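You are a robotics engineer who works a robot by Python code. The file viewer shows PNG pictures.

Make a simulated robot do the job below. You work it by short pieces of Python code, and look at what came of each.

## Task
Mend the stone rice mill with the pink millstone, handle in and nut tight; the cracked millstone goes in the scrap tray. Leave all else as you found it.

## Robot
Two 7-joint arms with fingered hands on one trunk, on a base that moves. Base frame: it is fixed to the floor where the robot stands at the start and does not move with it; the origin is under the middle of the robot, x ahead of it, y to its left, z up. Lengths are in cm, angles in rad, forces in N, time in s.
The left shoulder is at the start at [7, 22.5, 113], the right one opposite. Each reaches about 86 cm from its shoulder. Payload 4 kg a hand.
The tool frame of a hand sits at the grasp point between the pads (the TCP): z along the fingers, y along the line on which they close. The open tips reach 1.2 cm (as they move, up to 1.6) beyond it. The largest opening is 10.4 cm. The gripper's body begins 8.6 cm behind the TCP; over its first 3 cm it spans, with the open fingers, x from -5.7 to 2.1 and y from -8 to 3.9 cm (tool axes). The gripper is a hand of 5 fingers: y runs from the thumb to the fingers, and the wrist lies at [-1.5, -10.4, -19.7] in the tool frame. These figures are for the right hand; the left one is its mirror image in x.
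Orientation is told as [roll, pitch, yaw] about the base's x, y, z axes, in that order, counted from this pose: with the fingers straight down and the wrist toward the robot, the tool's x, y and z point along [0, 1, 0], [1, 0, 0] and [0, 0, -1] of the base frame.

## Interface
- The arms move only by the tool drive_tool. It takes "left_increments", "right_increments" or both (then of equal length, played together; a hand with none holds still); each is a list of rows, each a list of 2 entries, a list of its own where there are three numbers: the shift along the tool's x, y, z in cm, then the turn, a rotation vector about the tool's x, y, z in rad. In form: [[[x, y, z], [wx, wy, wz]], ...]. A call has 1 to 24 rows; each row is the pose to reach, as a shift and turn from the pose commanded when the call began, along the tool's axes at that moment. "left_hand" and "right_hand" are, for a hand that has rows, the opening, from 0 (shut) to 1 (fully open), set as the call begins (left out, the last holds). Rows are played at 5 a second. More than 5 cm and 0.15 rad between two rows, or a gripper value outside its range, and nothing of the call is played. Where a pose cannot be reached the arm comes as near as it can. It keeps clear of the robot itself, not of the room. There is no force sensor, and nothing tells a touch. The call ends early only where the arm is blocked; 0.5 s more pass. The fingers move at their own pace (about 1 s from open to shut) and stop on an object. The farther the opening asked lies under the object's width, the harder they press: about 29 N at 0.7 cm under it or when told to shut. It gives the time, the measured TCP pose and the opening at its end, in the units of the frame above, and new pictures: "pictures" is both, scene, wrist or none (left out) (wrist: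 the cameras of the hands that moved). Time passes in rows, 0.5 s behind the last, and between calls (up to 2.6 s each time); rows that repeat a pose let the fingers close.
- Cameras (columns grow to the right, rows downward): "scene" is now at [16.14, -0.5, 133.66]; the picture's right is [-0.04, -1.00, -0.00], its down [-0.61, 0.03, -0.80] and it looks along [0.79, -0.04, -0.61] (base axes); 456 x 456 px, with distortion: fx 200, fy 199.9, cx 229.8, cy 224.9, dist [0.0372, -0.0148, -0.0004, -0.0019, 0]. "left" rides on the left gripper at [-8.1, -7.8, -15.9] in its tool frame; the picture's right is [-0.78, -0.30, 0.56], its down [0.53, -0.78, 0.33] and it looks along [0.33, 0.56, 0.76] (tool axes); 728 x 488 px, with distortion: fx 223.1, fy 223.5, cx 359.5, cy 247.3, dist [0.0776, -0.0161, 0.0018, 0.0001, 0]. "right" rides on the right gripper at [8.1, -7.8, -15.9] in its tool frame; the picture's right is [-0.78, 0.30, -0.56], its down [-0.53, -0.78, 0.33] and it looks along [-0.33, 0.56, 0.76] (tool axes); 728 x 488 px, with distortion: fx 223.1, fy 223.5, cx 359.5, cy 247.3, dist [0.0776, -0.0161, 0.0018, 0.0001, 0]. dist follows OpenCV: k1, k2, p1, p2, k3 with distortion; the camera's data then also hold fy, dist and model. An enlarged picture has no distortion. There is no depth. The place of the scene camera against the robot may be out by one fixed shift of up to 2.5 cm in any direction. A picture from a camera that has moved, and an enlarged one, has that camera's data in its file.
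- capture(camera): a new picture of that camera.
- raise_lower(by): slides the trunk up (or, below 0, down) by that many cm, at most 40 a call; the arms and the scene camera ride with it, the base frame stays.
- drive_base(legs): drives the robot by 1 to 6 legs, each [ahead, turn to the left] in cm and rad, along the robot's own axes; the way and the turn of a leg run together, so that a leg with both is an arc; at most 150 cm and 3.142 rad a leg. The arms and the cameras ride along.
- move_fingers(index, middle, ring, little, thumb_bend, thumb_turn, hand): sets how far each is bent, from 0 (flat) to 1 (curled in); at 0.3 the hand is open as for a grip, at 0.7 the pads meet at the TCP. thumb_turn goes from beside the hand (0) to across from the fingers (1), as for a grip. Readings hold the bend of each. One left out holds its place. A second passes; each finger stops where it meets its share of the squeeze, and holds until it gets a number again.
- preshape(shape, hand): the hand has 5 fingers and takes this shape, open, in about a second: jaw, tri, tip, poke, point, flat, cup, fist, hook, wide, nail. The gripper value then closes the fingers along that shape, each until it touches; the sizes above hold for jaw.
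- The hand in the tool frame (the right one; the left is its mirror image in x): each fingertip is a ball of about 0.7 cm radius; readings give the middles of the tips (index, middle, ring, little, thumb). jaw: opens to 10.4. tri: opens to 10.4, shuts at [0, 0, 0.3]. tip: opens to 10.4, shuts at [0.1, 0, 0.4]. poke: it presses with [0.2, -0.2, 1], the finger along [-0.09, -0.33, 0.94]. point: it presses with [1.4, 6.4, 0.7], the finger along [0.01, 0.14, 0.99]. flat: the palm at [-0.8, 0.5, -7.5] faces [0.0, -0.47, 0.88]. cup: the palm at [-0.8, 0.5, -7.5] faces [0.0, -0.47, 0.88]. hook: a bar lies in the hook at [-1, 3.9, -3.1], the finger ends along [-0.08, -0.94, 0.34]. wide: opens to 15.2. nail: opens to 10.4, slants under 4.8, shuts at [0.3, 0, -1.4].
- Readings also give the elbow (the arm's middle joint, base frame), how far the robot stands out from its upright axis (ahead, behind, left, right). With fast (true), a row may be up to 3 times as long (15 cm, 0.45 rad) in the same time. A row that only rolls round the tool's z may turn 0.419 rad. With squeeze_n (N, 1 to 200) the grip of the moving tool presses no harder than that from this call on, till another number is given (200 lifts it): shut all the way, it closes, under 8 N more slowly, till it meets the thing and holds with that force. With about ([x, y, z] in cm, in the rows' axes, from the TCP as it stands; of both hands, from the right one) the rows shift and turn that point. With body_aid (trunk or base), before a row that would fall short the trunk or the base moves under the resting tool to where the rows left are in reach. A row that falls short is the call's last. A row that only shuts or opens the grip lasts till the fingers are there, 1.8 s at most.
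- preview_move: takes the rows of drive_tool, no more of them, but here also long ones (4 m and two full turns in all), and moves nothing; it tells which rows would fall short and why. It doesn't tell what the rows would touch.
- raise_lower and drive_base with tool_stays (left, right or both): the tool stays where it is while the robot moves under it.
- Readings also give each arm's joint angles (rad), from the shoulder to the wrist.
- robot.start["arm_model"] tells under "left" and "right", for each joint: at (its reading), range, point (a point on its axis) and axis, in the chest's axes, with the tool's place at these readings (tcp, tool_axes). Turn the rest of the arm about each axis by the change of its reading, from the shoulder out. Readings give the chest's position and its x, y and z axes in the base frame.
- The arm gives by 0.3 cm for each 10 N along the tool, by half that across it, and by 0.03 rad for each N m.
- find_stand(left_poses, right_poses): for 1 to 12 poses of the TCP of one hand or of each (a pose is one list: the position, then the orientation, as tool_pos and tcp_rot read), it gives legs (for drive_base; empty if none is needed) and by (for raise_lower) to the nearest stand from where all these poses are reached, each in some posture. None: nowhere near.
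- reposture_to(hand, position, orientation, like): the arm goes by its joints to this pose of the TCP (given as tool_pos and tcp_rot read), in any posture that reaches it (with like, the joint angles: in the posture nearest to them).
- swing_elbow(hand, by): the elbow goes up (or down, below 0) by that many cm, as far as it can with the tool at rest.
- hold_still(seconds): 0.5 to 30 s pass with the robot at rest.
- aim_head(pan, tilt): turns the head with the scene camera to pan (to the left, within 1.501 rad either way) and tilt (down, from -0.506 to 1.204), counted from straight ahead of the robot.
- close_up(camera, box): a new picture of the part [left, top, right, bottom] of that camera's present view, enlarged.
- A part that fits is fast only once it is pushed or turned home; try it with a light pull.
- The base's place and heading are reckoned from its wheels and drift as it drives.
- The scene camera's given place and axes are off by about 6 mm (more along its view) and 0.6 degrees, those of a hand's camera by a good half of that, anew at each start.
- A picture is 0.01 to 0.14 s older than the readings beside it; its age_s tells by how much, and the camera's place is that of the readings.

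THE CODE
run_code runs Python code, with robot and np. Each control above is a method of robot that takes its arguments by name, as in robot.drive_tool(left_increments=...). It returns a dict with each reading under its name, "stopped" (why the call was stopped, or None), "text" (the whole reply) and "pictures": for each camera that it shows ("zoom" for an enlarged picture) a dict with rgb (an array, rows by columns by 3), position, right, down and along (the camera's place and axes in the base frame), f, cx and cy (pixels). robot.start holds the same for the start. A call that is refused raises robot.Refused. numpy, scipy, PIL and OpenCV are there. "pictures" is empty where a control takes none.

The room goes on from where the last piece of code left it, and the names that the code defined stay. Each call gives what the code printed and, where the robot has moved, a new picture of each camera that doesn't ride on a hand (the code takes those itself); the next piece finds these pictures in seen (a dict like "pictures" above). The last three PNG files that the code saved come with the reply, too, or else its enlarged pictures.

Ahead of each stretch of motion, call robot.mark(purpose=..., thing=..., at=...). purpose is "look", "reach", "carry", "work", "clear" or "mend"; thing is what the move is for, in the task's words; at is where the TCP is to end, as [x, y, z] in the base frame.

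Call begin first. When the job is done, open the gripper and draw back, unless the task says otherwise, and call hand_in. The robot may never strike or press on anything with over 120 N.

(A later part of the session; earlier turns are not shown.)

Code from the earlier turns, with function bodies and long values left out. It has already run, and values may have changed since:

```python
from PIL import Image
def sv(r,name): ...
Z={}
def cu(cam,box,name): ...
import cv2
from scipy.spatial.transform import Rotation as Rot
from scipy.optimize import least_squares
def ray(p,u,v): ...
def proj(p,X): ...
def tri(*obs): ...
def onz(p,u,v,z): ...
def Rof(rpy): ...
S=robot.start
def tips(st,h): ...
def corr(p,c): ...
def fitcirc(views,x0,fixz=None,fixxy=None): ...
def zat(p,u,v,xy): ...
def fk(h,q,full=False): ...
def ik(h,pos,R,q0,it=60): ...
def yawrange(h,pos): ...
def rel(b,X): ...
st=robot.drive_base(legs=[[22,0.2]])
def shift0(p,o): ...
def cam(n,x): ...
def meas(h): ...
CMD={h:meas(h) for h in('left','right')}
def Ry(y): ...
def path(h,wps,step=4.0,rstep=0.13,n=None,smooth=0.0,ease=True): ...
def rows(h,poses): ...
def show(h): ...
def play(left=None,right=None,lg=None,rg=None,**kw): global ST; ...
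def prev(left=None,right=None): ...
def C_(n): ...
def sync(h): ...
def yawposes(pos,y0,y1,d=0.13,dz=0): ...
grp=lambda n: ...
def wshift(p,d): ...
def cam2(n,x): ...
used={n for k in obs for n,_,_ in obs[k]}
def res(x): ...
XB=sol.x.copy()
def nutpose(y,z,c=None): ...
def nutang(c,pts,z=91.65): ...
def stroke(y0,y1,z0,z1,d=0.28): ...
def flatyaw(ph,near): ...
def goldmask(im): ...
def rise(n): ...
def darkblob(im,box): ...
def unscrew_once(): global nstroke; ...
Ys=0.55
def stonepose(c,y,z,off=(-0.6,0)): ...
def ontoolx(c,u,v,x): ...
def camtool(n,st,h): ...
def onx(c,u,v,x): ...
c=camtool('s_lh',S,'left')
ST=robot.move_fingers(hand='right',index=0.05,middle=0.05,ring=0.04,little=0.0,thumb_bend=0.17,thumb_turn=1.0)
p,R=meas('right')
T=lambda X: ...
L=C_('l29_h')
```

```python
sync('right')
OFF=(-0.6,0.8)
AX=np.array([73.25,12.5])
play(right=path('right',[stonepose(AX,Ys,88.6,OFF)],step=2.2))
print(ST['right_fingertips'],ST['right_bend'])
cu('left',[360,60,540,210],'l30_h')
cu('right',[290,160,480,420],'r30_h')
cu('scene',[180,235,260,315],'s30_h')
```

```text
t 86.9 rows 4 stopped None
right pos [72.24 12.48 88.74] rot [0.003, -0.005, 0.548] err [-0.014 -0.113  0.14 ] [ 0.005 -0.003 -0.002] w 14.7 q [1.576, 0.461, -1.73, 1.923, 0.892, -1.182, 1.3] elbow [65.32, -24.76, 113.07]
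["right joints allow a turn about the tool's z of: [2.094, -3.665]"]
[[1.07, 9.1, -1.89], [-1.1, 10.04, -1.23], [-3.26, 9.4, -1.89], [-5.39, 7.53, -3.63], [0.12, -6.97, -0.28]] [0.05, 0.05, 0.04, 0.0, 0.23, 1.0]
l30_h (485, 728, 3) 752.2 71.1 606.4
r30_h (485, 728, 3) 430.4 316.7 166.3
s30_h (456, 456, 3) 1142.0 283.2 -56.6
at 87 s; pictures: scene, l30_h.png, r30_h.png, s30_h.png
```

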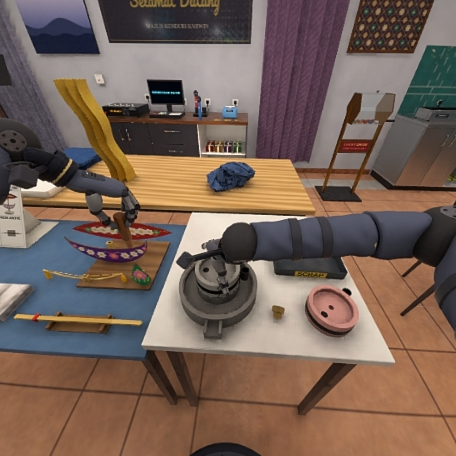

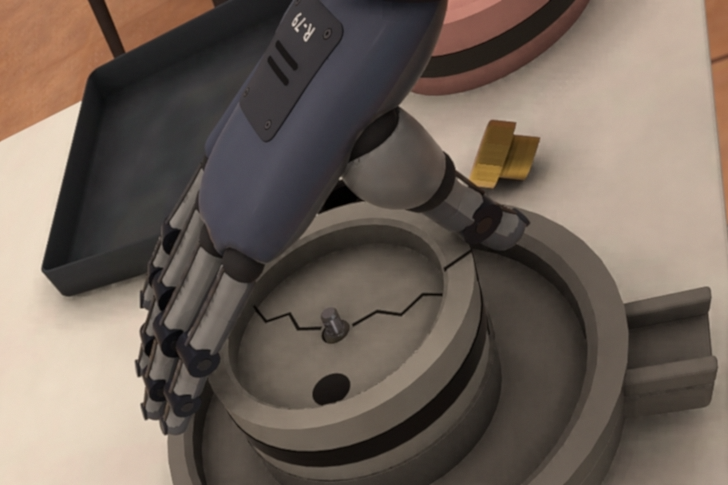

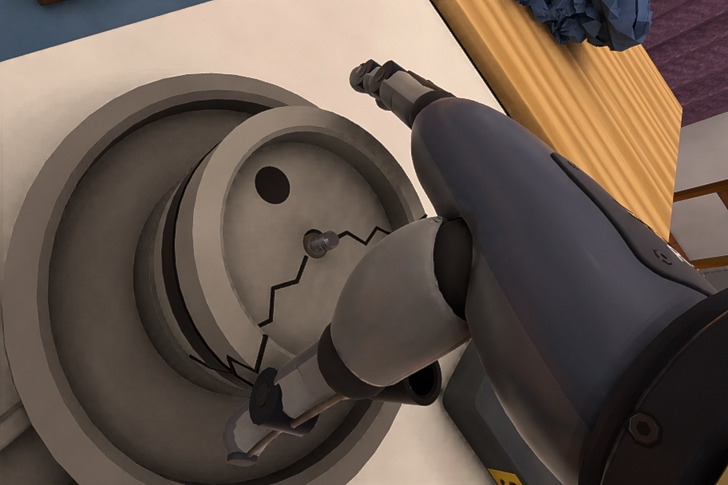

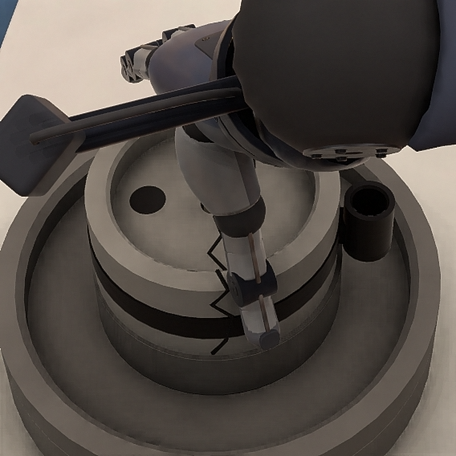

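```python
ST=robot.move_fingers(hand='right',index=0.6,middle=0.6,ring=0.6,thumb_bend=0.6)
show('right');print(ST['right_fingertips'],ST['right_bend'],ST['clock'])
cu('left',[360,60,540,210],'l31_h')
cu('right',[290,160,480,420],'r31_h')
```

```text
right pos [72.58 12.76 89.05] rot [0.004, -0.022, 0.555] err [0.326 0.167 0.45 ] [ 0.015 -0.017  0.005] w 11.63 q [1.578, 0.461, -1.728, 1.927, 0.874, -1.176, 1.302] elbow [65.32, -24.76, 113.07]
[[0.89, 6.98, -0.32], [-1.42, 6.9, 0.51], [-3.2, 6.33, -0.11], [-5.39, 7.53, -3.63], [1.03, -6.12, -0.04]] [0.23, 0.24, 0.27, 0.0, 0.0, 0.95] 88.2
l31_h (485, 728, 3) 752.2 71.1 606.4
r31_h (485, 728, 3) 430.4 316.7 166.3
at 88 s; pictures: scene, l31_h.png, r31_h.png
```

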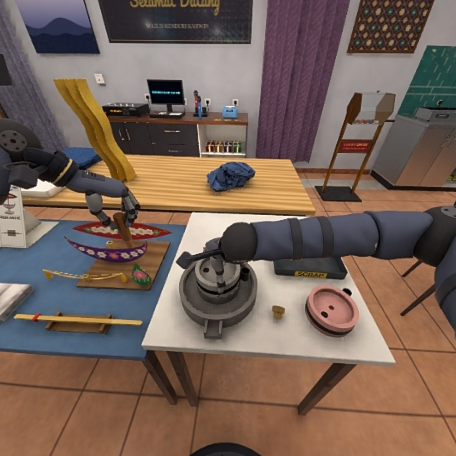

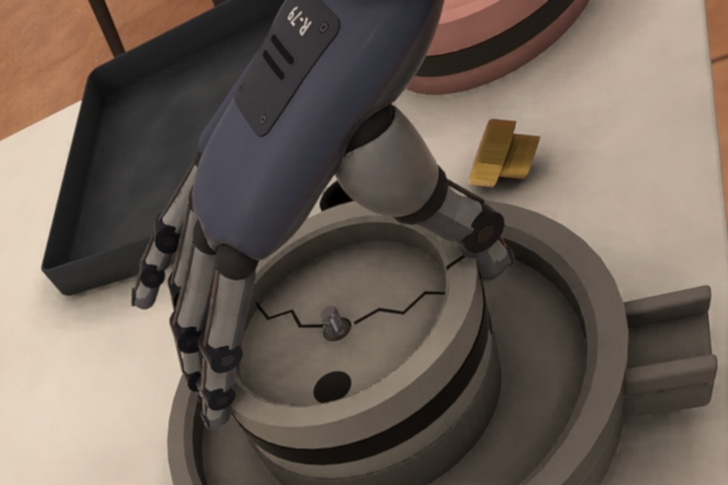

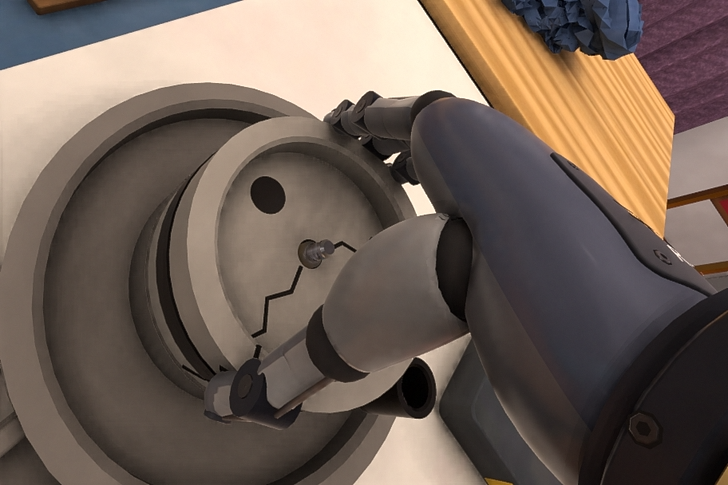

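```python
robot.mark(purpose='carry',thing='cracked millstone',at=[92.5,-15,81.7])
p0,R_=CMD['right'];pm=meas('right')[0]
d=np.array([pm[0]-p0[0],pm[1]-p0[1],0])*0.7
play(right=[(p0+d+[0,0,z],R_) for z in (0.5,1.1,1.8,2.5)])
print(ST['right_fingertips'],ST['right_bend'])
cu('left',[360,60,540,210],'l32_h')
cu('right',[290,160,480,420],'r32_h')
cu('scene',[180,235,260,315],'s32_h')
```

```text
t 89.4 rows 4 stopped None
right pos [72.69 12.63 90.08] rot [0.005, -0.001, 0.547] err [ 0.208 -0.08  -1.02 ] [ 0.005  0.002 -0.003] w 11.62 q [1.611, 0.463, -1.723, 1.922, 0.937, -1.185, 1.286] elbow [65.05, -25.25, 114.5]
["right joints allow a turn about the tool's z of: [2.269, -3.665]"]
[[0.9, 7.14, -0.23], [-1.42, 6.9, 0.51], [-3.27, 6.39, 0.0], [-5.39, 7.53, -3.63], [1.27, -6.0, -0.06]] [0.21, 0.24, 0.27, 0.0, 0.0, 0.93]
l32_h (485, 728, 3) 752.2 71.1 606.4
r32_h (485, 728, 3) 430.4 316.7 166.3
s32_h (456, 456, 3) 1142.0 283.2 -56.6
at 89 s; pictures: scene, l32_h.png, r32_h.png, s32_h.png
```

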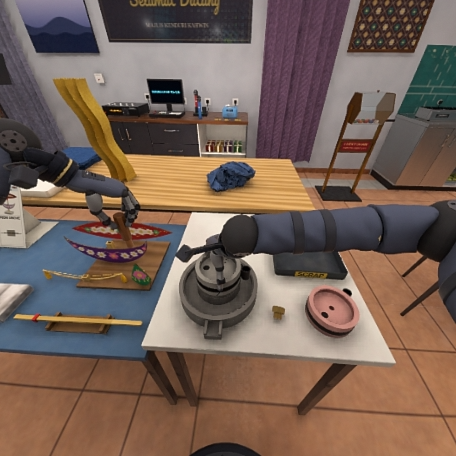

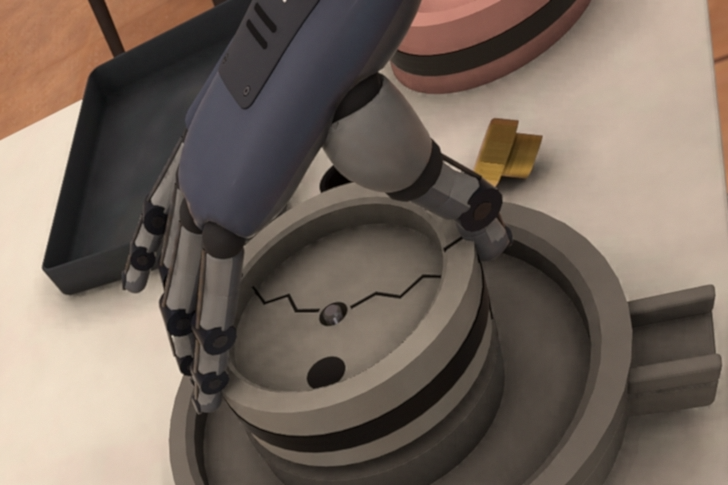

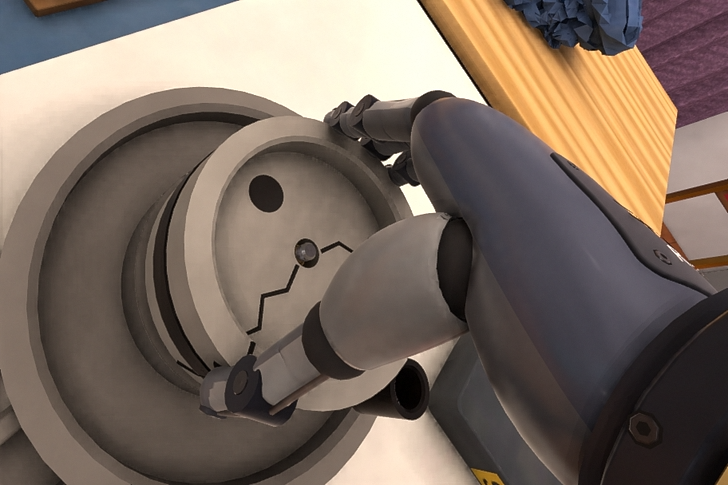

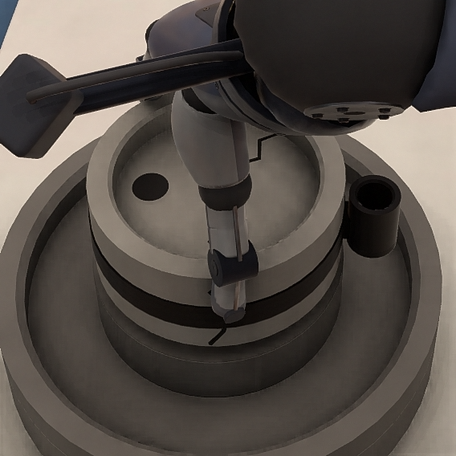

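```python
p1,R_=CMD['right']
play(right=[(p1+[0,0,z],R_) for z in (0.7,1.6,2.6,3.6,4.5,5.0)])
print(ST['right_fingertips'],ST['right_bend'])
cu('left',[360,40,540,190],'l33_h')
cu('right',[290,160,480,420],'r33_h')
cu('scene',[180,225,260,305],'s33_h')
```

```text
t 91.0 rows 6 stopped None
right pos [72.72 12.66 95.99] rot [0.005, -0.003, 0.547] err [ 0.238 -0.05  -0.11 ] [ 0.006  0.    -0.003] w 11.51 q [1.696, 0.468, -1.639, 1.92, 1.072, -1.251, 1.222] elbow [65.19, -25.13, 116.95]
["right joints allow a turn about the tool's z of: [2.269, -3.491]"]
[[0.95, 7.09, -0.22], [-1.42, 6.82, 0.63], [-3.27, 6.39, 0.0], [-5.39, 7.53, -3.63], [1.31, -6.14, -0.08]] [0.22, 0.24, 0.28, 0.0, 0.0, 0.93]
l33_h (485, 728, 3) 759.1 68.9 672.7
r33_h (485, 728, 3) 430.4 316.7 166.3
s33_h (456, 456, 3) 1142.0 283.2 0.1
at 91 s; pictures: scene, l33_h.png, r33_h.png, s33_h.png
```

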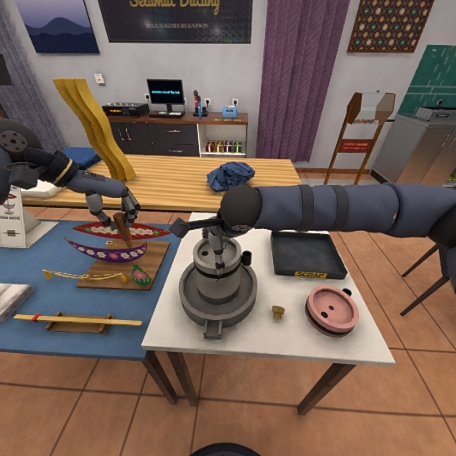

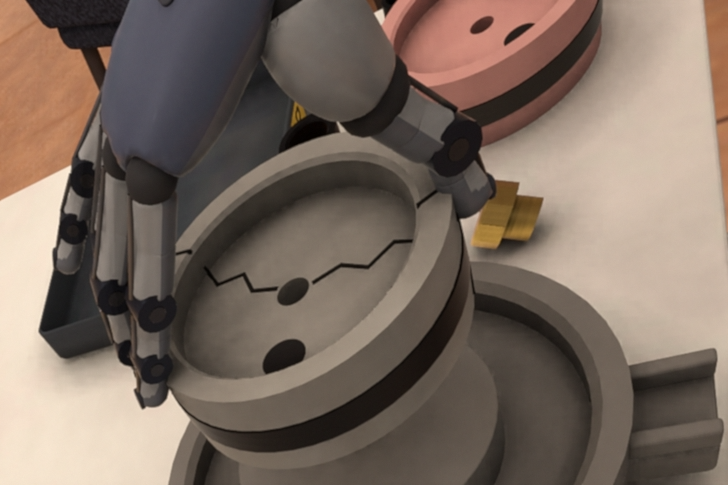

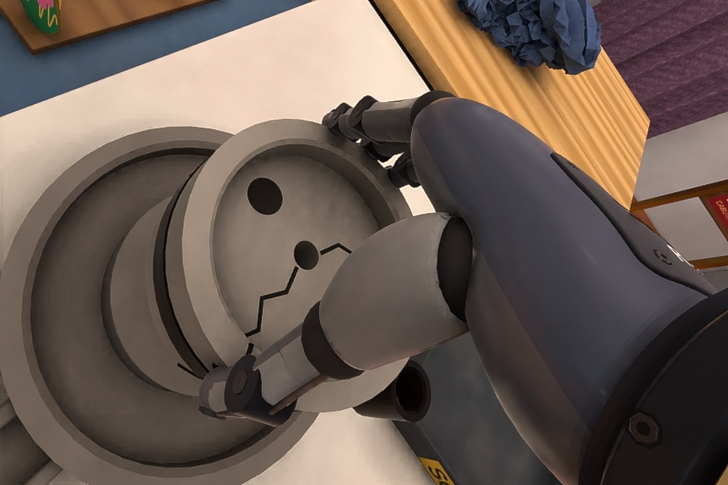

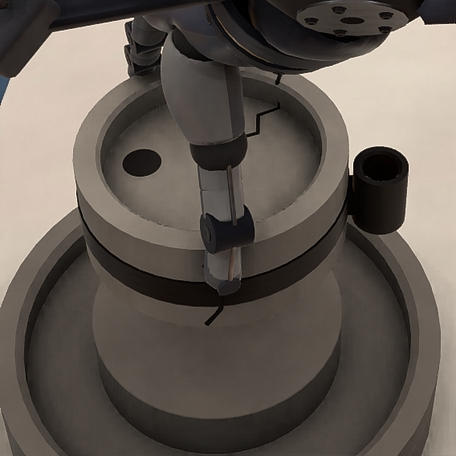

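```python
p,R=meas('right');T=lambda X:R.T@(X-p)
Rr,L,Sc=C_('r33_h'),C_('l33_h'),C_('s33_h')
H,e=tri((Rr,306,255),(L,293,291));print(H,T(H),e)
F,e=tri((Rr,265,196),(L,284,357),(Sc,142,162));print(F,T(F),e)
K,e=tri((Rr,414,390),(Sc,381,163));print(K,T(K),e)
hole_t=T(H)
ZC={n:cam2(n,XB) for n in used}
for n,a,b,c_ in [('FL',(160,160),(220,405),(60,208)),('FR',(513,432),(701,7),(375,188)),('BL',(303,29),(35,276),(35,66))]:
    print(n,tri((ZC['r_tray'],*a),(ZC['l_tray'],*b),(ZC['s_pink'],*c_))[0])
TR=np.array([93.1,-14.7])
off=hole_t[:2]
ps=path('right',[stonepose((79,4),Ys,96.0,off),stonepose((91.5,-12.7),Ys,90.5,off),stonepose(TR,Ys,87,off),stonepose(TR,Ys,83.6,off)],step=3.2,smooth=1.0);print(len(ps));prev(right=ps+[stonepose(TR,Ys,82,off)])
```

```text
[73.446 12.402 95.043] [-0.603  0.484  0.946] [0.059 0.059]
[73.156 15.751 95.127] [2.409 1.978 0.881] [0.073 0.053 0.024]
[73.801  4.852 96.233] [-7.23  -3.137 -0.288] [0.005 0.005]
FL [83.389 -4.731 81.331]
FR [ 85.19  -27.606  81.092]
BL [102.325  -3.362  81.391]
14
every row is in reach
right fingertips at the last pose, as now bent (base frame): [[97.9, -10.1, 82.1], [98.9, -12.2, 81.3], [99.5, -14.0, 81.9], [101.7, -15.2, 85.5], [86.5, -16.6, 81.9]]
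at 91 s; pictures: scene
```

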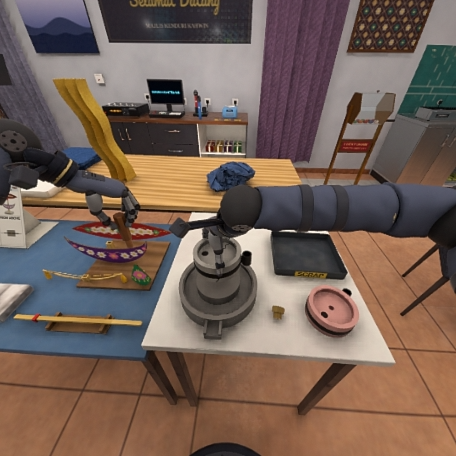

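```python
ps=path('right',[stonepose((79,4),Ys,96.0,off),stonepose((91.5,-12.7),Ys,90.8,off),stonepose(TR,Ys,87.5,off),stonepose(TR,Ys,84.2,off)],step=3.2,smooth=1.0)
play(right=ps)
print(ST['right_fingertips'],ST['right_bend'])
cu('right',[220,130,480,440],'r34_h')
cu('scene',[255,205,365,315],'s34_h')
cu('scene',[178,240,258,320],'s34_m')
```

```text
t 94.9 rows 14 stopped None
right pos [ 92.31 -14.73  83.94] rot [0.001, -0.003, 0.549] err [-0.063 -0.291 -0.26 ] [ 0.002 -0.002 -0.001] w 11.48 q [1.443, 0.916, -1.677, 1.375, 1.417, -0.709, 0.188] elbow [58.98, -38.69, 110.39]
["right joints allow a turn about the tool's z of: [2.443, -1.222]"]
[[0.94, 6.87, -0.21], [-1.42, 6.82, 0.63], [-3.27, 6.2, 0.0], [-5.39, 7.53, -3.63], [1.38, -6.06, -0.02]] [0.23, 0.24, 0.28, 0.0, 0.0, 0.93]
r34_h (485, 728, 3) 362.9 378.4 187.2
s34_h (456, 456, 3) 833.4 -103.1 82.8
s34_m (456, 456, 3) 1143.2 294.9 -85.1
at 95 s; pictures: scene, r34_h.png, s34_h.png, s34_m.png
```

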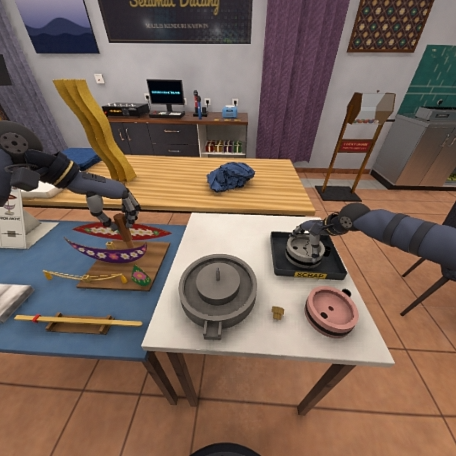

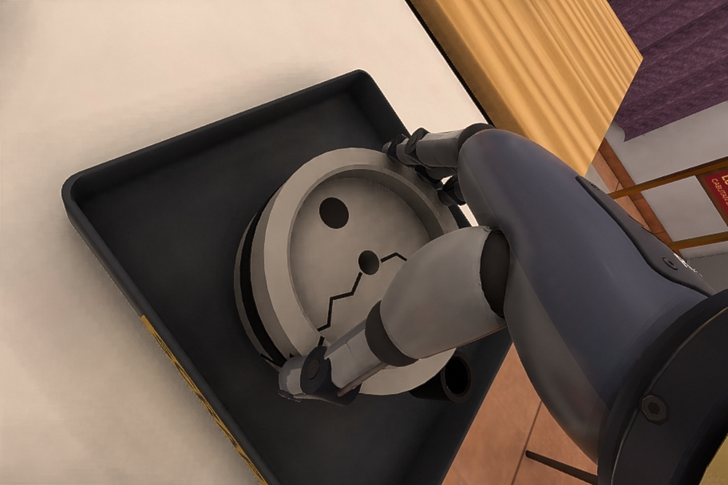

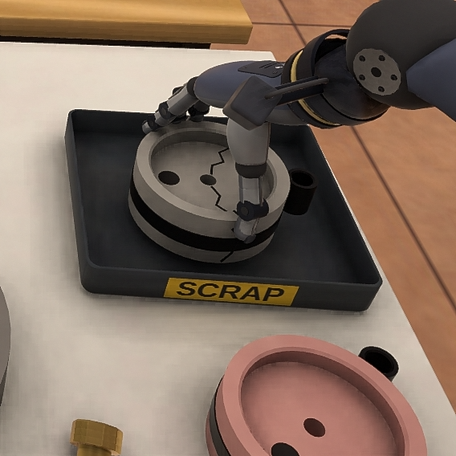

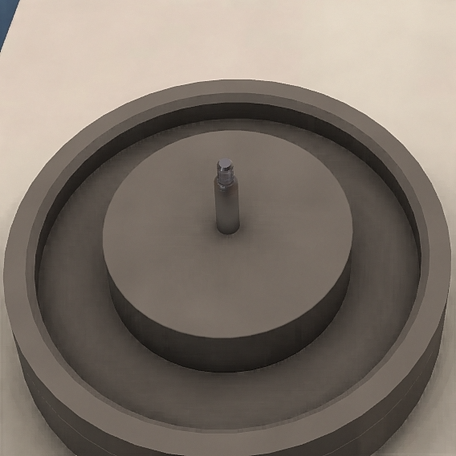

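```python
play(right=[stonepose(TR,Ys,z,off) for z in (83.4,82.8,82.4)])
print(ST['right_fingertips'],ST['right_bend'])
cu('scene',[255,205,365,315],'s35_h')
cu('right',[220,130,480,440],'r35_h')
```

```text
t 95.8 rows 3 stopped None
right pos [ 92.28 -14.54  82.79] rot [0.001, -0.014, 0.546] err [-0.093 -0.101  0.39 ] [ 0.008 -0.011 -0.004] w 11.53 q [1.414, 0.906, -1.676, 1.36, 1.4, -0.674, 0.194] elbow [59.07, -38.66, 110.14]
["right joints allow a turn about the tool's z of: [2.443, -1.222]"]
[[0.94, 6.87, -0.21], [-1.42, 6.82, 0.63], [-3.27, 6.2, 0.0], [-5.39, 7.53, -3.63], [1.38, -6.06, -0.02]] [0.22, 0.24, 0.28, 0.0, 0.0, 0.93]
s35_h (456, 456, 3) 833.4 -103.1 82.8
r35_h (485, 728, 3) 362.9 378.4 187.2
at 96 s; pictures: scene, s35_h.png, r35_h.png
```

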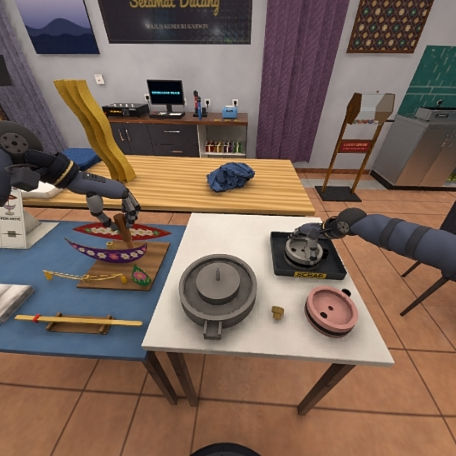

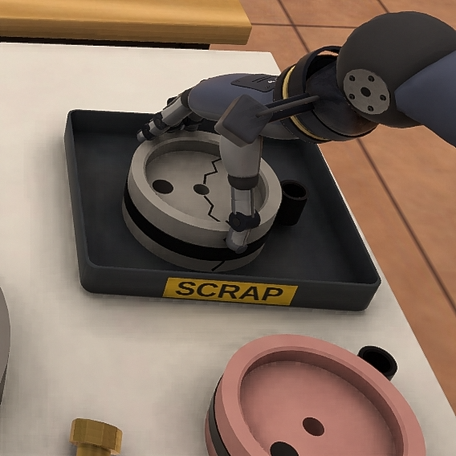

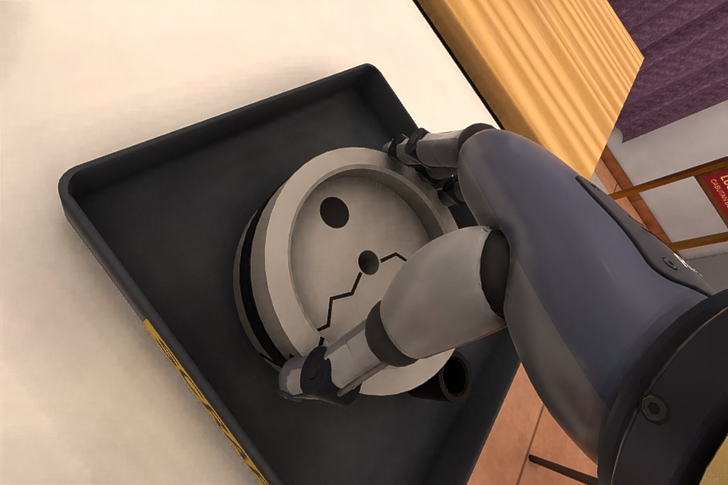

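```python
robot.mark(purpose='clear',thing='cracked millstone',at=[91,-15,88])
ST=robot.move_fingers(hand='right',index=0.08,middle=0.1,ring=0.08,thumb_bend=0.05,thumb_turn=1.0)
show('right');print(ST['right_fingertips'],ST['right_bend'])
PK=np.array([71.6,-19.45]);OFF=(-0.55,0.65)
robot.mark(purpose='reach',thing='pink millstone',at=[70.8,-19.3,81.1])
p0,R_=CMD['right']
play(right=path('right',[(p0+[0,0,4.0],R_),(p0+[-4,-1,5.5],R_),stonepose(PK+[2,0.4],Ys,87,OFF),stonepose(PK,Ys,85,OFF)],step=4,smooth=0.5))
print(ST['right_fingertips'],ST['right_bend'])
cu('right',[220,130,480,440],'r36_h')
cu('scene',[255,205,365,345],'s36_h')
```

```text
right pos [ 92.29 -14.43  82.24] rot [0.0, -0.005, 0.545] err [-0.083  0.009 -0.16 ] [ 0.003 -0.004 -0.005] w 14.5 q [1.405, 0.901, -1.676, 1.349, 1.405, -0.675, 0.185] elbow [59.1, -38.24, 109.44]
[[1.03, 8.82, -1.54], [-1.14, 9.19, -0.82], [-3.22, 8.81, -1.53], [-5.39, 7.53, -3.63], [-0.55, -7.14, -0.41]] [0.09, 0.1, 0.08, 0.0, 0.2, 1.0]
t 99.7 rows 8 stopped None
right pos [ 70.68 -19.23  84.63] rot [-0.003, -0.005, 0.545] err [-0.078  0.091 -0.37 ] [ 0.    -0.006 -0.005] w 14.5 q [1.382, 1.491, -1.71, 2.231, 0.976, -0.752, 0.63] elbow [43.76, -49.59, 112.48]
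["right joints allow a turn about the tool's z of: [2.269, -3.491]"]
[[1.03, 8.82, -1.54], [-1.14, 9.19, -0.82], [-3.22, 8.81, -1.53], [-5.39, 7.53, -3.63], [-0.55, -7.14, -0.41]] [0.09, 0.1, 0.08, 0.0, 0.21, 1.0]
r36_h (485, 728, 3) 362.9 378.4 187.2
s36_h (456, 456, 3) 657.3 -33.2 65.3
at 100 s; pictures: scene, r36_h.png, s36_h.png
```

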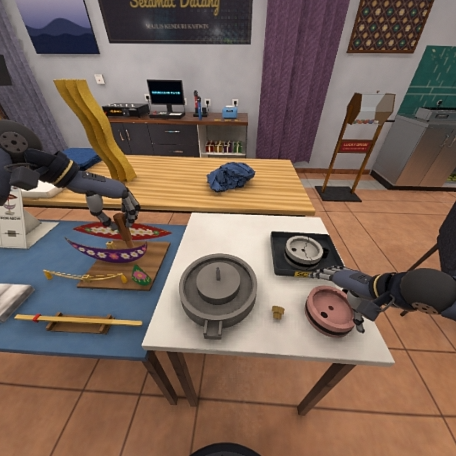

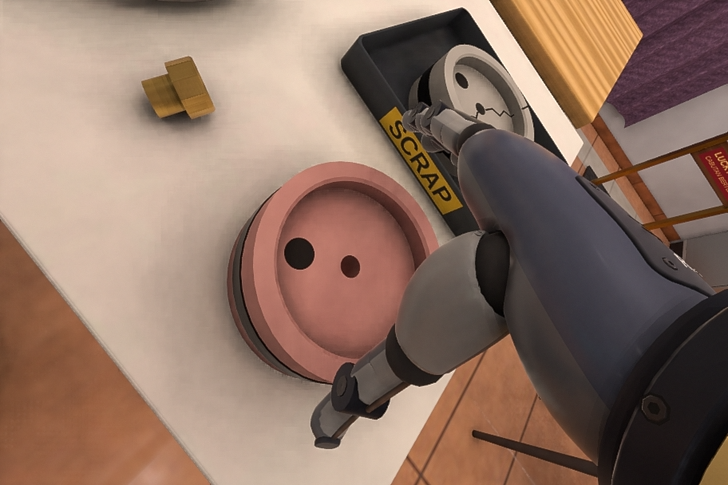

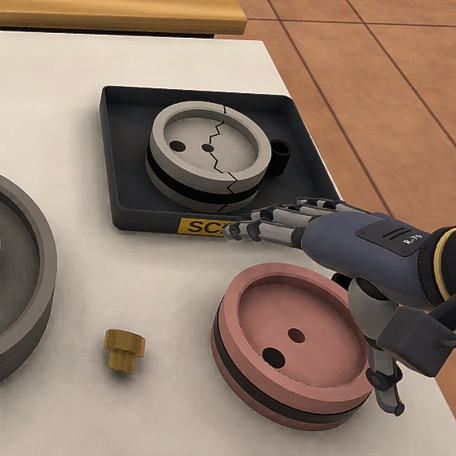

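```python
Rr,Sc=C_('r36_h'),C_('s36_h')
print(tri((Rr,350,266),(Sc,296,335)),onz(Rr,350,266,81.4),onz(Sc,296,335,81.4))
x,e=fitcirc([(Rr,[(330,162),(290,177),(258,215),(247,262),(258,318),(290,360),(325,380),(380,172),(420,205),(437,240)]),(Sc,[(218,318),(228,282),(270,262),(320,276),(235,358),(280,393),(330,400),(365,384)])],[71.6,-19.4,82.7,6.25]);print(x,e)
```

```text
(array([ 71.745, -19.588,  80.991]), array([0.122, 0.122])) [ 71.36  -19.535  81.4  ] [ 71.619 -19.41   81.4  ]
[ 71.932 -19.418  81.991   6.461] 0.5787650654469791
at 100 s; pictures: none, as the robot has not moved
```

```python
PK=np.array([71.5,-19.5]);OFF=(-0.55,0.75)
sync('right')
play(right=path('right',[stonepose(PK,Ys,81.2,OFF)],step=1.8))
print(ST['right_fingertips'],ST['right_bend'])
cu('right',[290,160,480,420],'r37_h')
cu('scene',[290,255,390,355],'s37_h')
```

```text
t 100.4 rows 2 stopped None
right pos [ 70.74 -19.5   81.29] rot [0.005, 0.002, 0.556] err [ 0.167 -0.077  0.09 ] [0.003 0.004 0.006] w 14.51 q [1.314, 1.459, -1.744, 2.18, 0.899, -0.679, 0.658] elbow [44.64, -49.5, 111.64]
["right joints allow a turn about the tool's z of: [2.269, -3.491]"]
[[1.03, 8.82, -1.54], [-1.14, 9.19, -0.82], [-3.22, 8.81, -1.53], [-5.39, 7.53, -3.63], [-0.45, -7.12, -0.41]] [0.09, 0.1, 0.08, 0.0, 0.21, 1.0]
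r37_h (485, 728, 3) 430.4 316.7 166.3
s37_h (456, 456, 3) 923.6 -274.6 -137.5
at 100 s; pictures: scene, r37_h.png, s37_h.png
```

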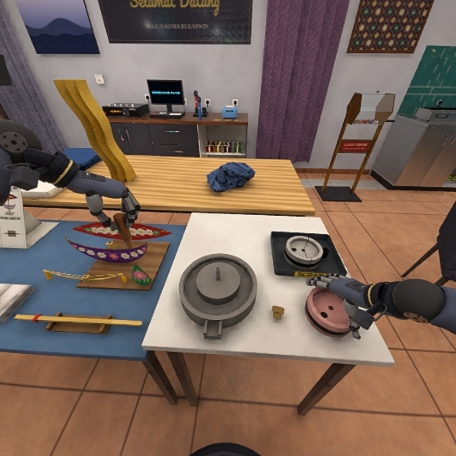

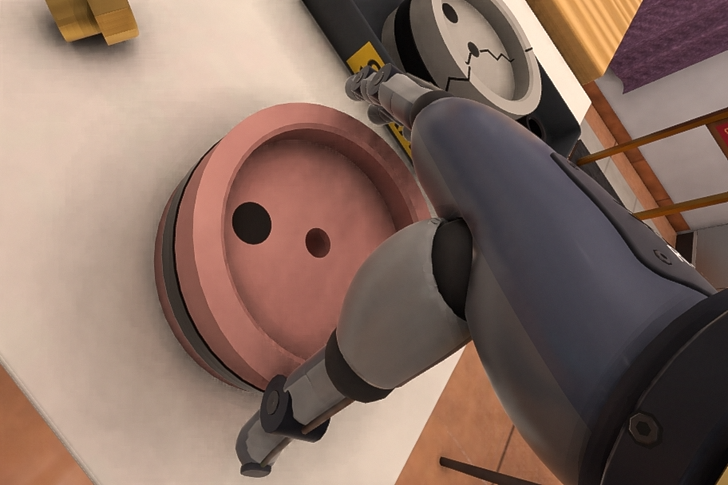

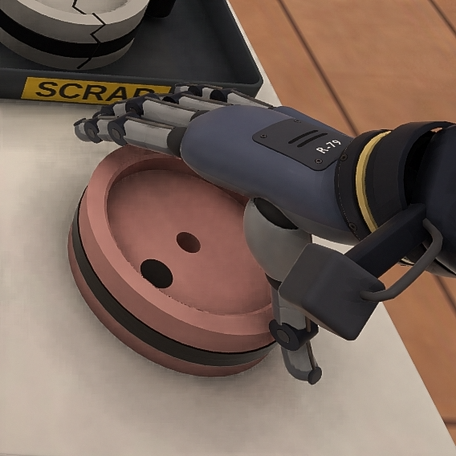

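```python
ST=robot.move_fingers(hand='right',index=0.6,middle=0.6,ring=0.6,thumb_bend=0.6)
show('right');print(ST['right_fingertips'],ST['right_bend'],ST['clock'])
cu('right',[290,160,480,420],'r38_h')
cu('scene',[290,255,390,355],'s38_h')
```

```text
right pos [ 71.08 -19.22  81.53] rot [0.003, -0.019, 0.559] err [0.507 0.203 0.33 ] [ 0.013 -0.015  0.009] w 12.11 q [1.312, 1.464, -1.742, 2.183, 0.878, -0.658, 0.67] elbow [44.67, -49.27, 111.8]
[[0.94, 6.75, -0.13], [-1.31, 6.56, 0.47], [-3.19, 5.85, 0.13], [-5.39, 7.53, -3.63], [0.17, -6.8, -0.31]] [0.24, 0.26, 0.3, 0.0, 0.0, 1.0] 101.7
r38_h (485, 728, 3) 430.4 316.7 166.3
s38_h (456, 456, 3) 923.6 -274.6 -137.5
at 102 s; pictures: scene, r38_h.png, s38_h.png
```

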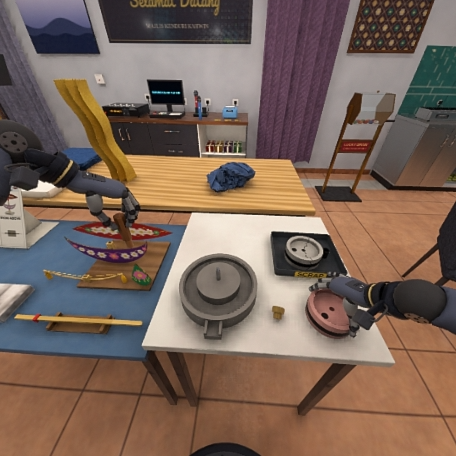

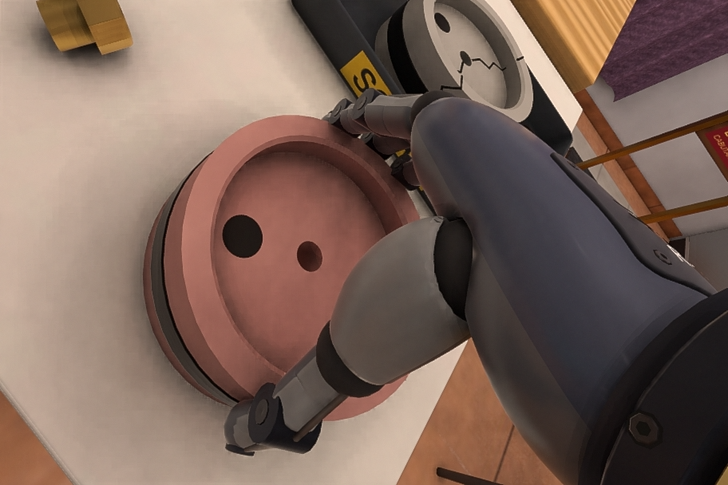

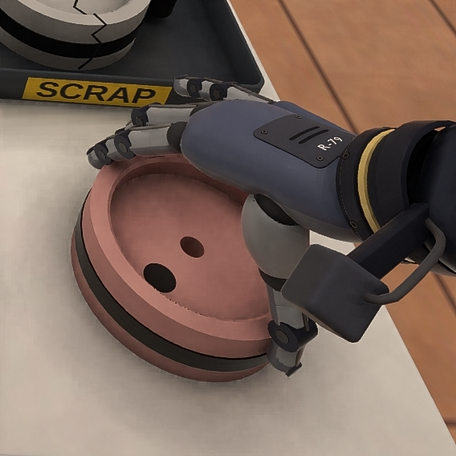

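```python
robot.mark(purpose='carry',thing='pink millstone',at=[72.6,12.8,88.8])
p0,R_=CMD['right']
play(right=[(p0+[0.1,0.05,z],R_) for z in (0.6,1.4,2.6)])
print(ST['right_fingertips'],ST['right_bend'])
cu('right',[290,160,480,420],'r39_h')
cu('scene',[290,255,390,355],'s39_h')
cu('scene',[178,240,258,320],'s39_m')
```

```text
t 102.8 rows 3 stopped None
right pos [ 70.92 -19.4   84.02] rot [0.009, 0.003, 0.555] err [ 0.247 -0.027  0.22 ] [0.006 0.007 0.005] w 11.85 q [1.356, 1.485, -1.696, 2.215, 0.991, -0.738, 0.607] elbow [43.98, -49.65, 112.26]
["right joints allow a turn about the tool's z of: [2.269, -3.491]"]
[[1.61, 6.23, -0.01], [-1.48, 6.14, 0.59], [-3.27, 5.61, 0.19], [-5.39, 7.53, -3.63], [0.11, -7.08, -0.43]] [0.29, 0.28, 0.32, 0.0, 0.0, 0.97]
r39_h (485, 728, 3) 430.4 316.7 166.3
s39_h (456, 456, 3) 923.6 -274.6 -137.5
s39_m (456, 456, 3) 1143.2 294.9 -85.1
at 103 s; pictures: scene, r39_h.png, s39_h.png, s39_m.png
```

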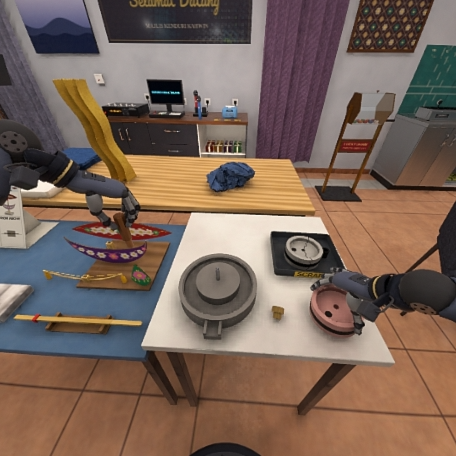

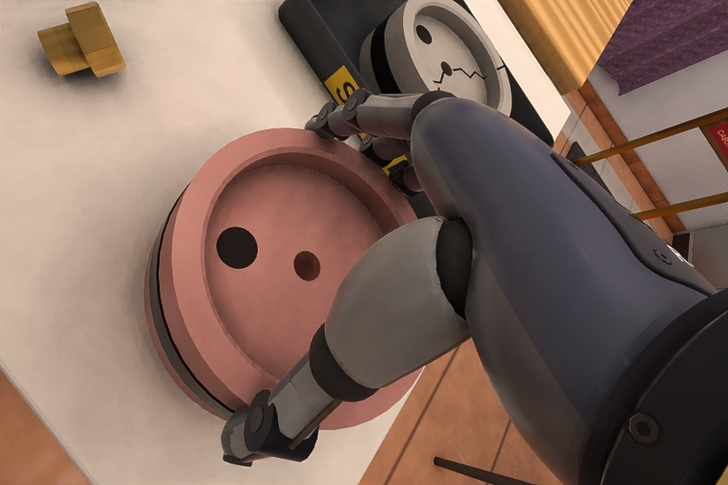

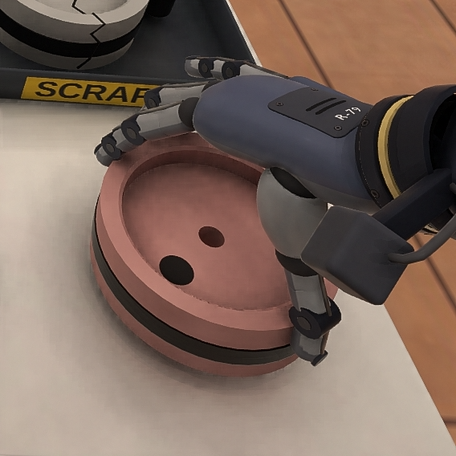

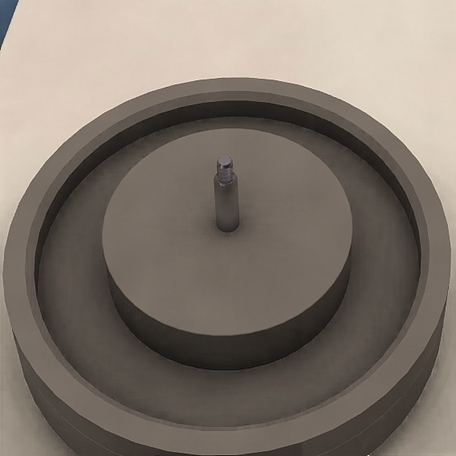

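```python
cu('left',[430,0,560,110],'l39_h')
cu('right',[262,205,400,400],'r39_z')
def fitstone(circ,pts,x0):
    """circ: (cam,[(u,v)],radius,height over floor); pts:(cam,u,v,local xyz). x=(hole xyz, rotvec)"""
    def f(x):
        Rm=Rot.from_rotvec(np.r_[x[3:5],0]).as_matrix()@Rot.from_euler('z',x[5]).as_matrix();e=[]
        for c,uv,r,h in circ:
            for u,v in uv:
                o,d=ray(c,u,v);o=Rm.T@(o-x[:3]);d=Rm.T@d;q=o+d*(h-o[2])/d[2];e.append(np.hypot(q[0],q[1])-r)
        for c,u,v,l in pts:
            o,d=ray(c,u,v);X=x[:3]+Rm@l-o;e+=list(1.5*(X-d*(X@d)))
        return np.array(e)
    s=least_squares(f,np.array(x0,float),loss='soft_l1',f_scale=0.08);return s.x,np.sqrt(np.mean(s.fun**2))
```

```text
l39_h (485, 728, 3) 1053.5 -237.9 1096.4
r39_z (485, 728, 3) 572.1 435.3 107.8
at 103 s; pictures: l39_h.png, r39_z.png
```

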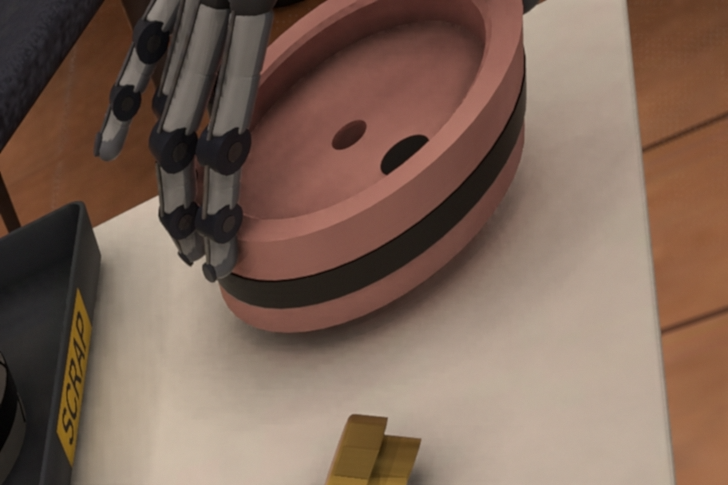

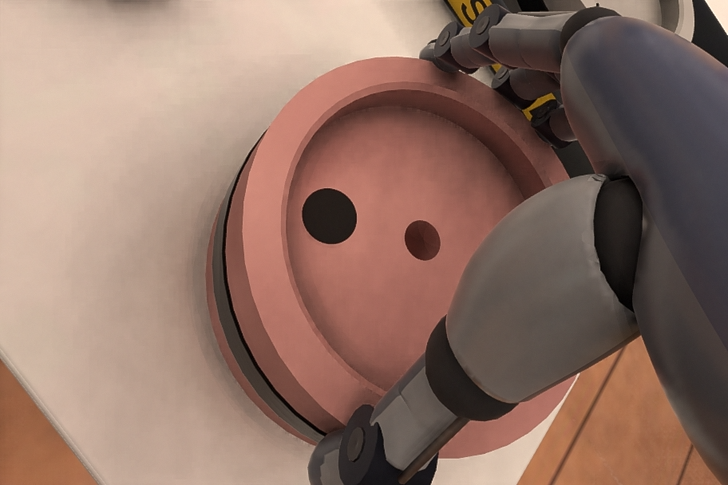

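```python
Rr,Sc,L=C_('r39_z'),C_('s39_h'),C_('l39_h')
circ=[(Rr,[(390,57),(340,67),(300,94),(267,135),(247,190),(243,240),(253,300),(285,365),(330,417),(460,459),(510,447),(550,415),(500,95),(555,153)],6.27,1.38),
      (Rr,[(208,270),(215,335),(250,400),(300,440)],6.27,-3.33),
      (Sc,[(100,205),(112,255),(150,295),(220,324),(280,330),(110,170),(150,146)],6.27,1.38),
      (Sc,[(92,270),(120,325),(180,368),(240,378),(290,365)],6.27,-3.33),
      (L,[(270,241),(330,228),(400,190),(470,120),(512,50)],6.27,1.38),
      (L,[(230,312),(280,332),(350,320),(430,278),(490,220),(520,160)],6.27,-3.33)]
pts=[(Rr,422,240,np.zeros(3)),(Sc,211,236,np.zeros(3)),(L,349.5,134.5,np.zeros(3)),(Rr,329.5,216,np.array([-3.3,0,0])),(Sc,176.5,269.5,np.array([-3.3,0,0]))]
x,e=fitstone(circ,pts,[71,-19.5,83,0,0,-0.77]);print(x,e,np.degrees(x[3:]))
p,R=meas('right');print(R.T@(x[:3]-p))
Rm=Rot.from_rotvec(np.r_[x[3:5],0]).as_matrix()
for t in tips(ST,'right'):
    q=Rm.T@(t-x[:3]);print('r',np.hypot(q[0],q[1]),'depth',1.38-q[2],'dir',np.degrees(np.arctan2(q[1],q[0])))
print('lowest',x[2]-3.33-6.27*np.hypot(*x[3:5]))
```

```text
[ 70.871 -19.892  83.527  -0.096   0.007  -0.794] 0.16730317699778088 [ -5.529   0.407 -45.473]
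[-0.397 -0.3    0.491]
r 6.772483268410864 depth 0.3557681394486063 dir 48.466161436787445
r 6.529236845042169 depth 1.2265846443751536 dir 22.247949332357436
r 6.567923120441436 depth 1.013109775369619 dir 5.5933613371041515
r 9.30204385061043 depth -2.705498685263815 dir -3.3022377543790205
r 6.835304766087026 depth 0.7848930361554408 dir -151.87492184269868
lowest 79.59001168488348
at 103 s; pictures: none, as the robot has not moved
```

```python
def overlay(n,x,name,rad=6.27,scale=1.5):
    im=cv2.resize(Z[n]['rgb'],None,fx=scale,fy=scale,interpolation=cv2.INTER_CUBIC).copy();c=C_(n)
    Rm=Rot.from_rotvec(np.r_[x[3:5],0]).as_matrix();a=np.linspace(0,2*np.pi,90)
    for r,h,col in[(rad,1.38,(0,255,0)),(rad,-3.33,(0,255,255)),(5.0,1.25,(255,255,0)),(0.7,0,(0,255,0))]:
        X=x[:3]+np.stack([r*np.cos(a),r*np.sin(a),h+0*a],1)@Rm.T
        for u,v in proj(c,X): cv2.circle(im,(int(round((u+.5)*scale-.5)),int(round((v+.5)*scale-.5))),1,col,-1)
    Image.fromarray(im).save(name+'.png')
for n in['r39_z','s39_h','l39_h']: overlay(n,x,'o_'+n)
```

```text
at 103 s; pictures: o_r39_z.png, o_s39_h.png, o_l39_h.png
```

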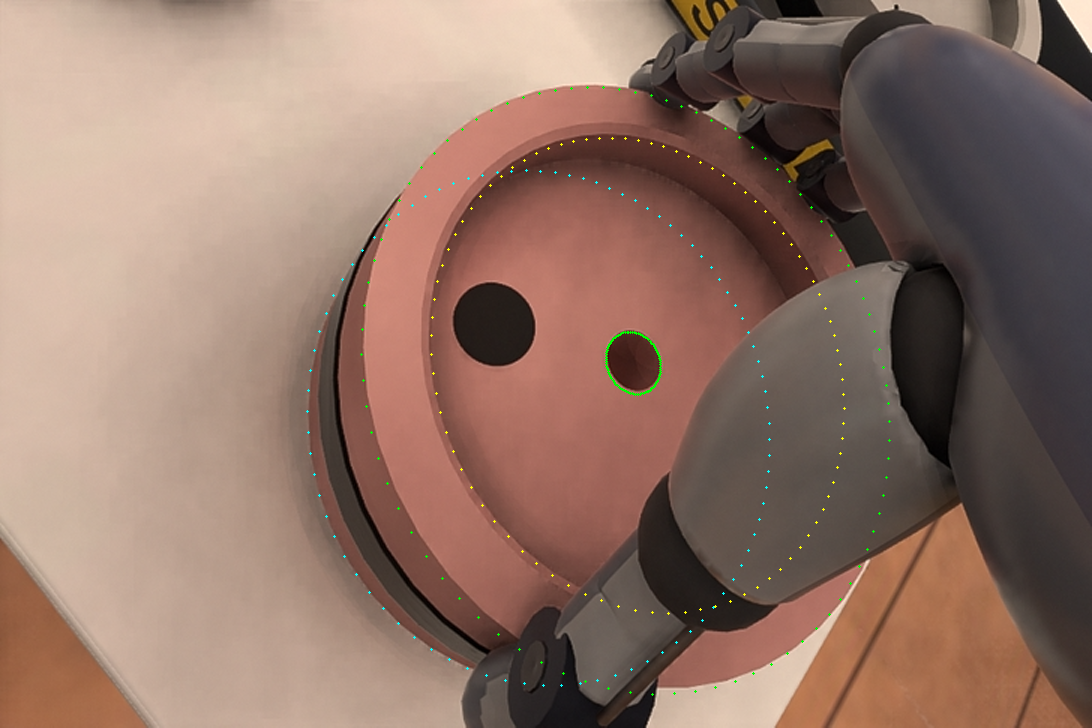

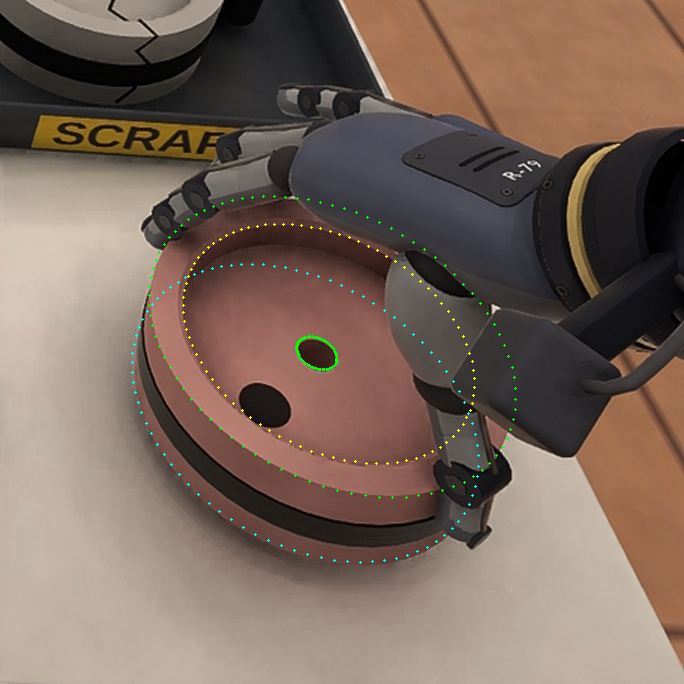

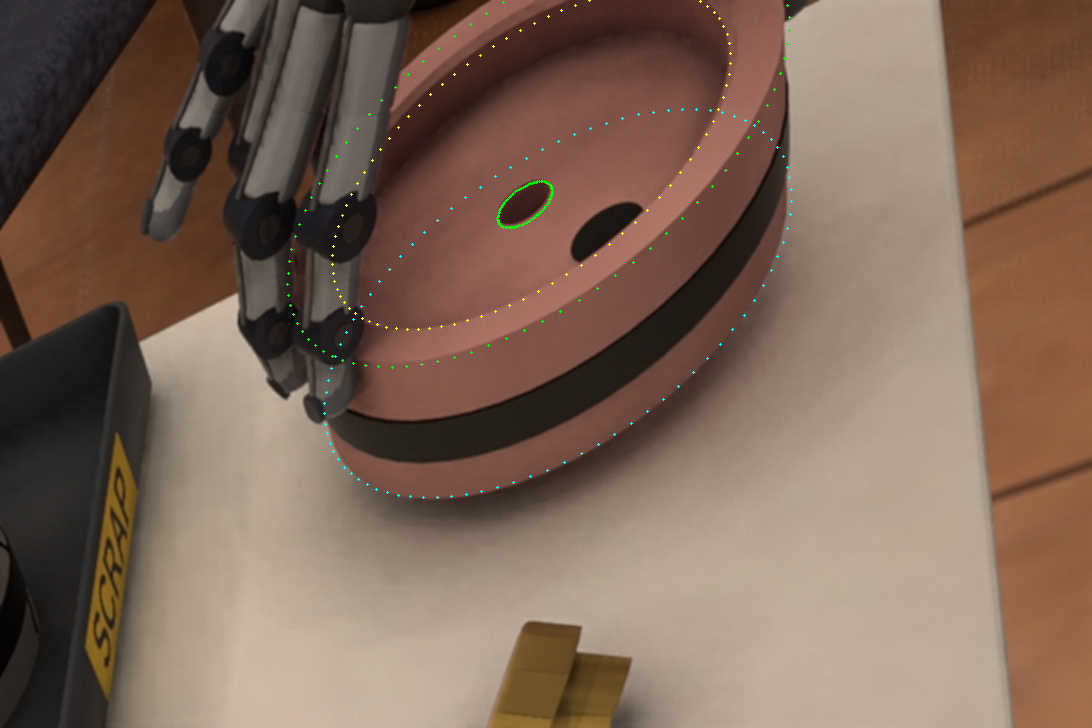

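```python
XP=x.copy()
cu('left',[395,125,500,220],'l39_m')
cu('scene',[198,255,238,295],'s39_s')
r=robot.capture(camera='right');sv(r,'w')
```

```text
l39_m (485, 728, 3) 1164.0 -83.6 624.3
s39_s (456, 456, 3) 2284.0 362.2 -342.6
right {'position': array([ 60.03, -16.61,  99.93]), 'right': array([ 0.664, -0.507,  0.55 ]), 'down': array([-0.379, -0.862, -0.337]), 'along': array([ 0.644,  0.016, -0.764]), 'f': 223.1, 'cx': 359.5, 'cy': 247.3, 'fy': 223.5, 'dist': array([ 0.078, -0.016,  0.002,  0.   ,  0.   ]), 'model': 'radial', 'age_s': 0.014} (488, 728, 3)
at 103 s; pictures: l39_m.png, s39_s.png, w_right.png
```

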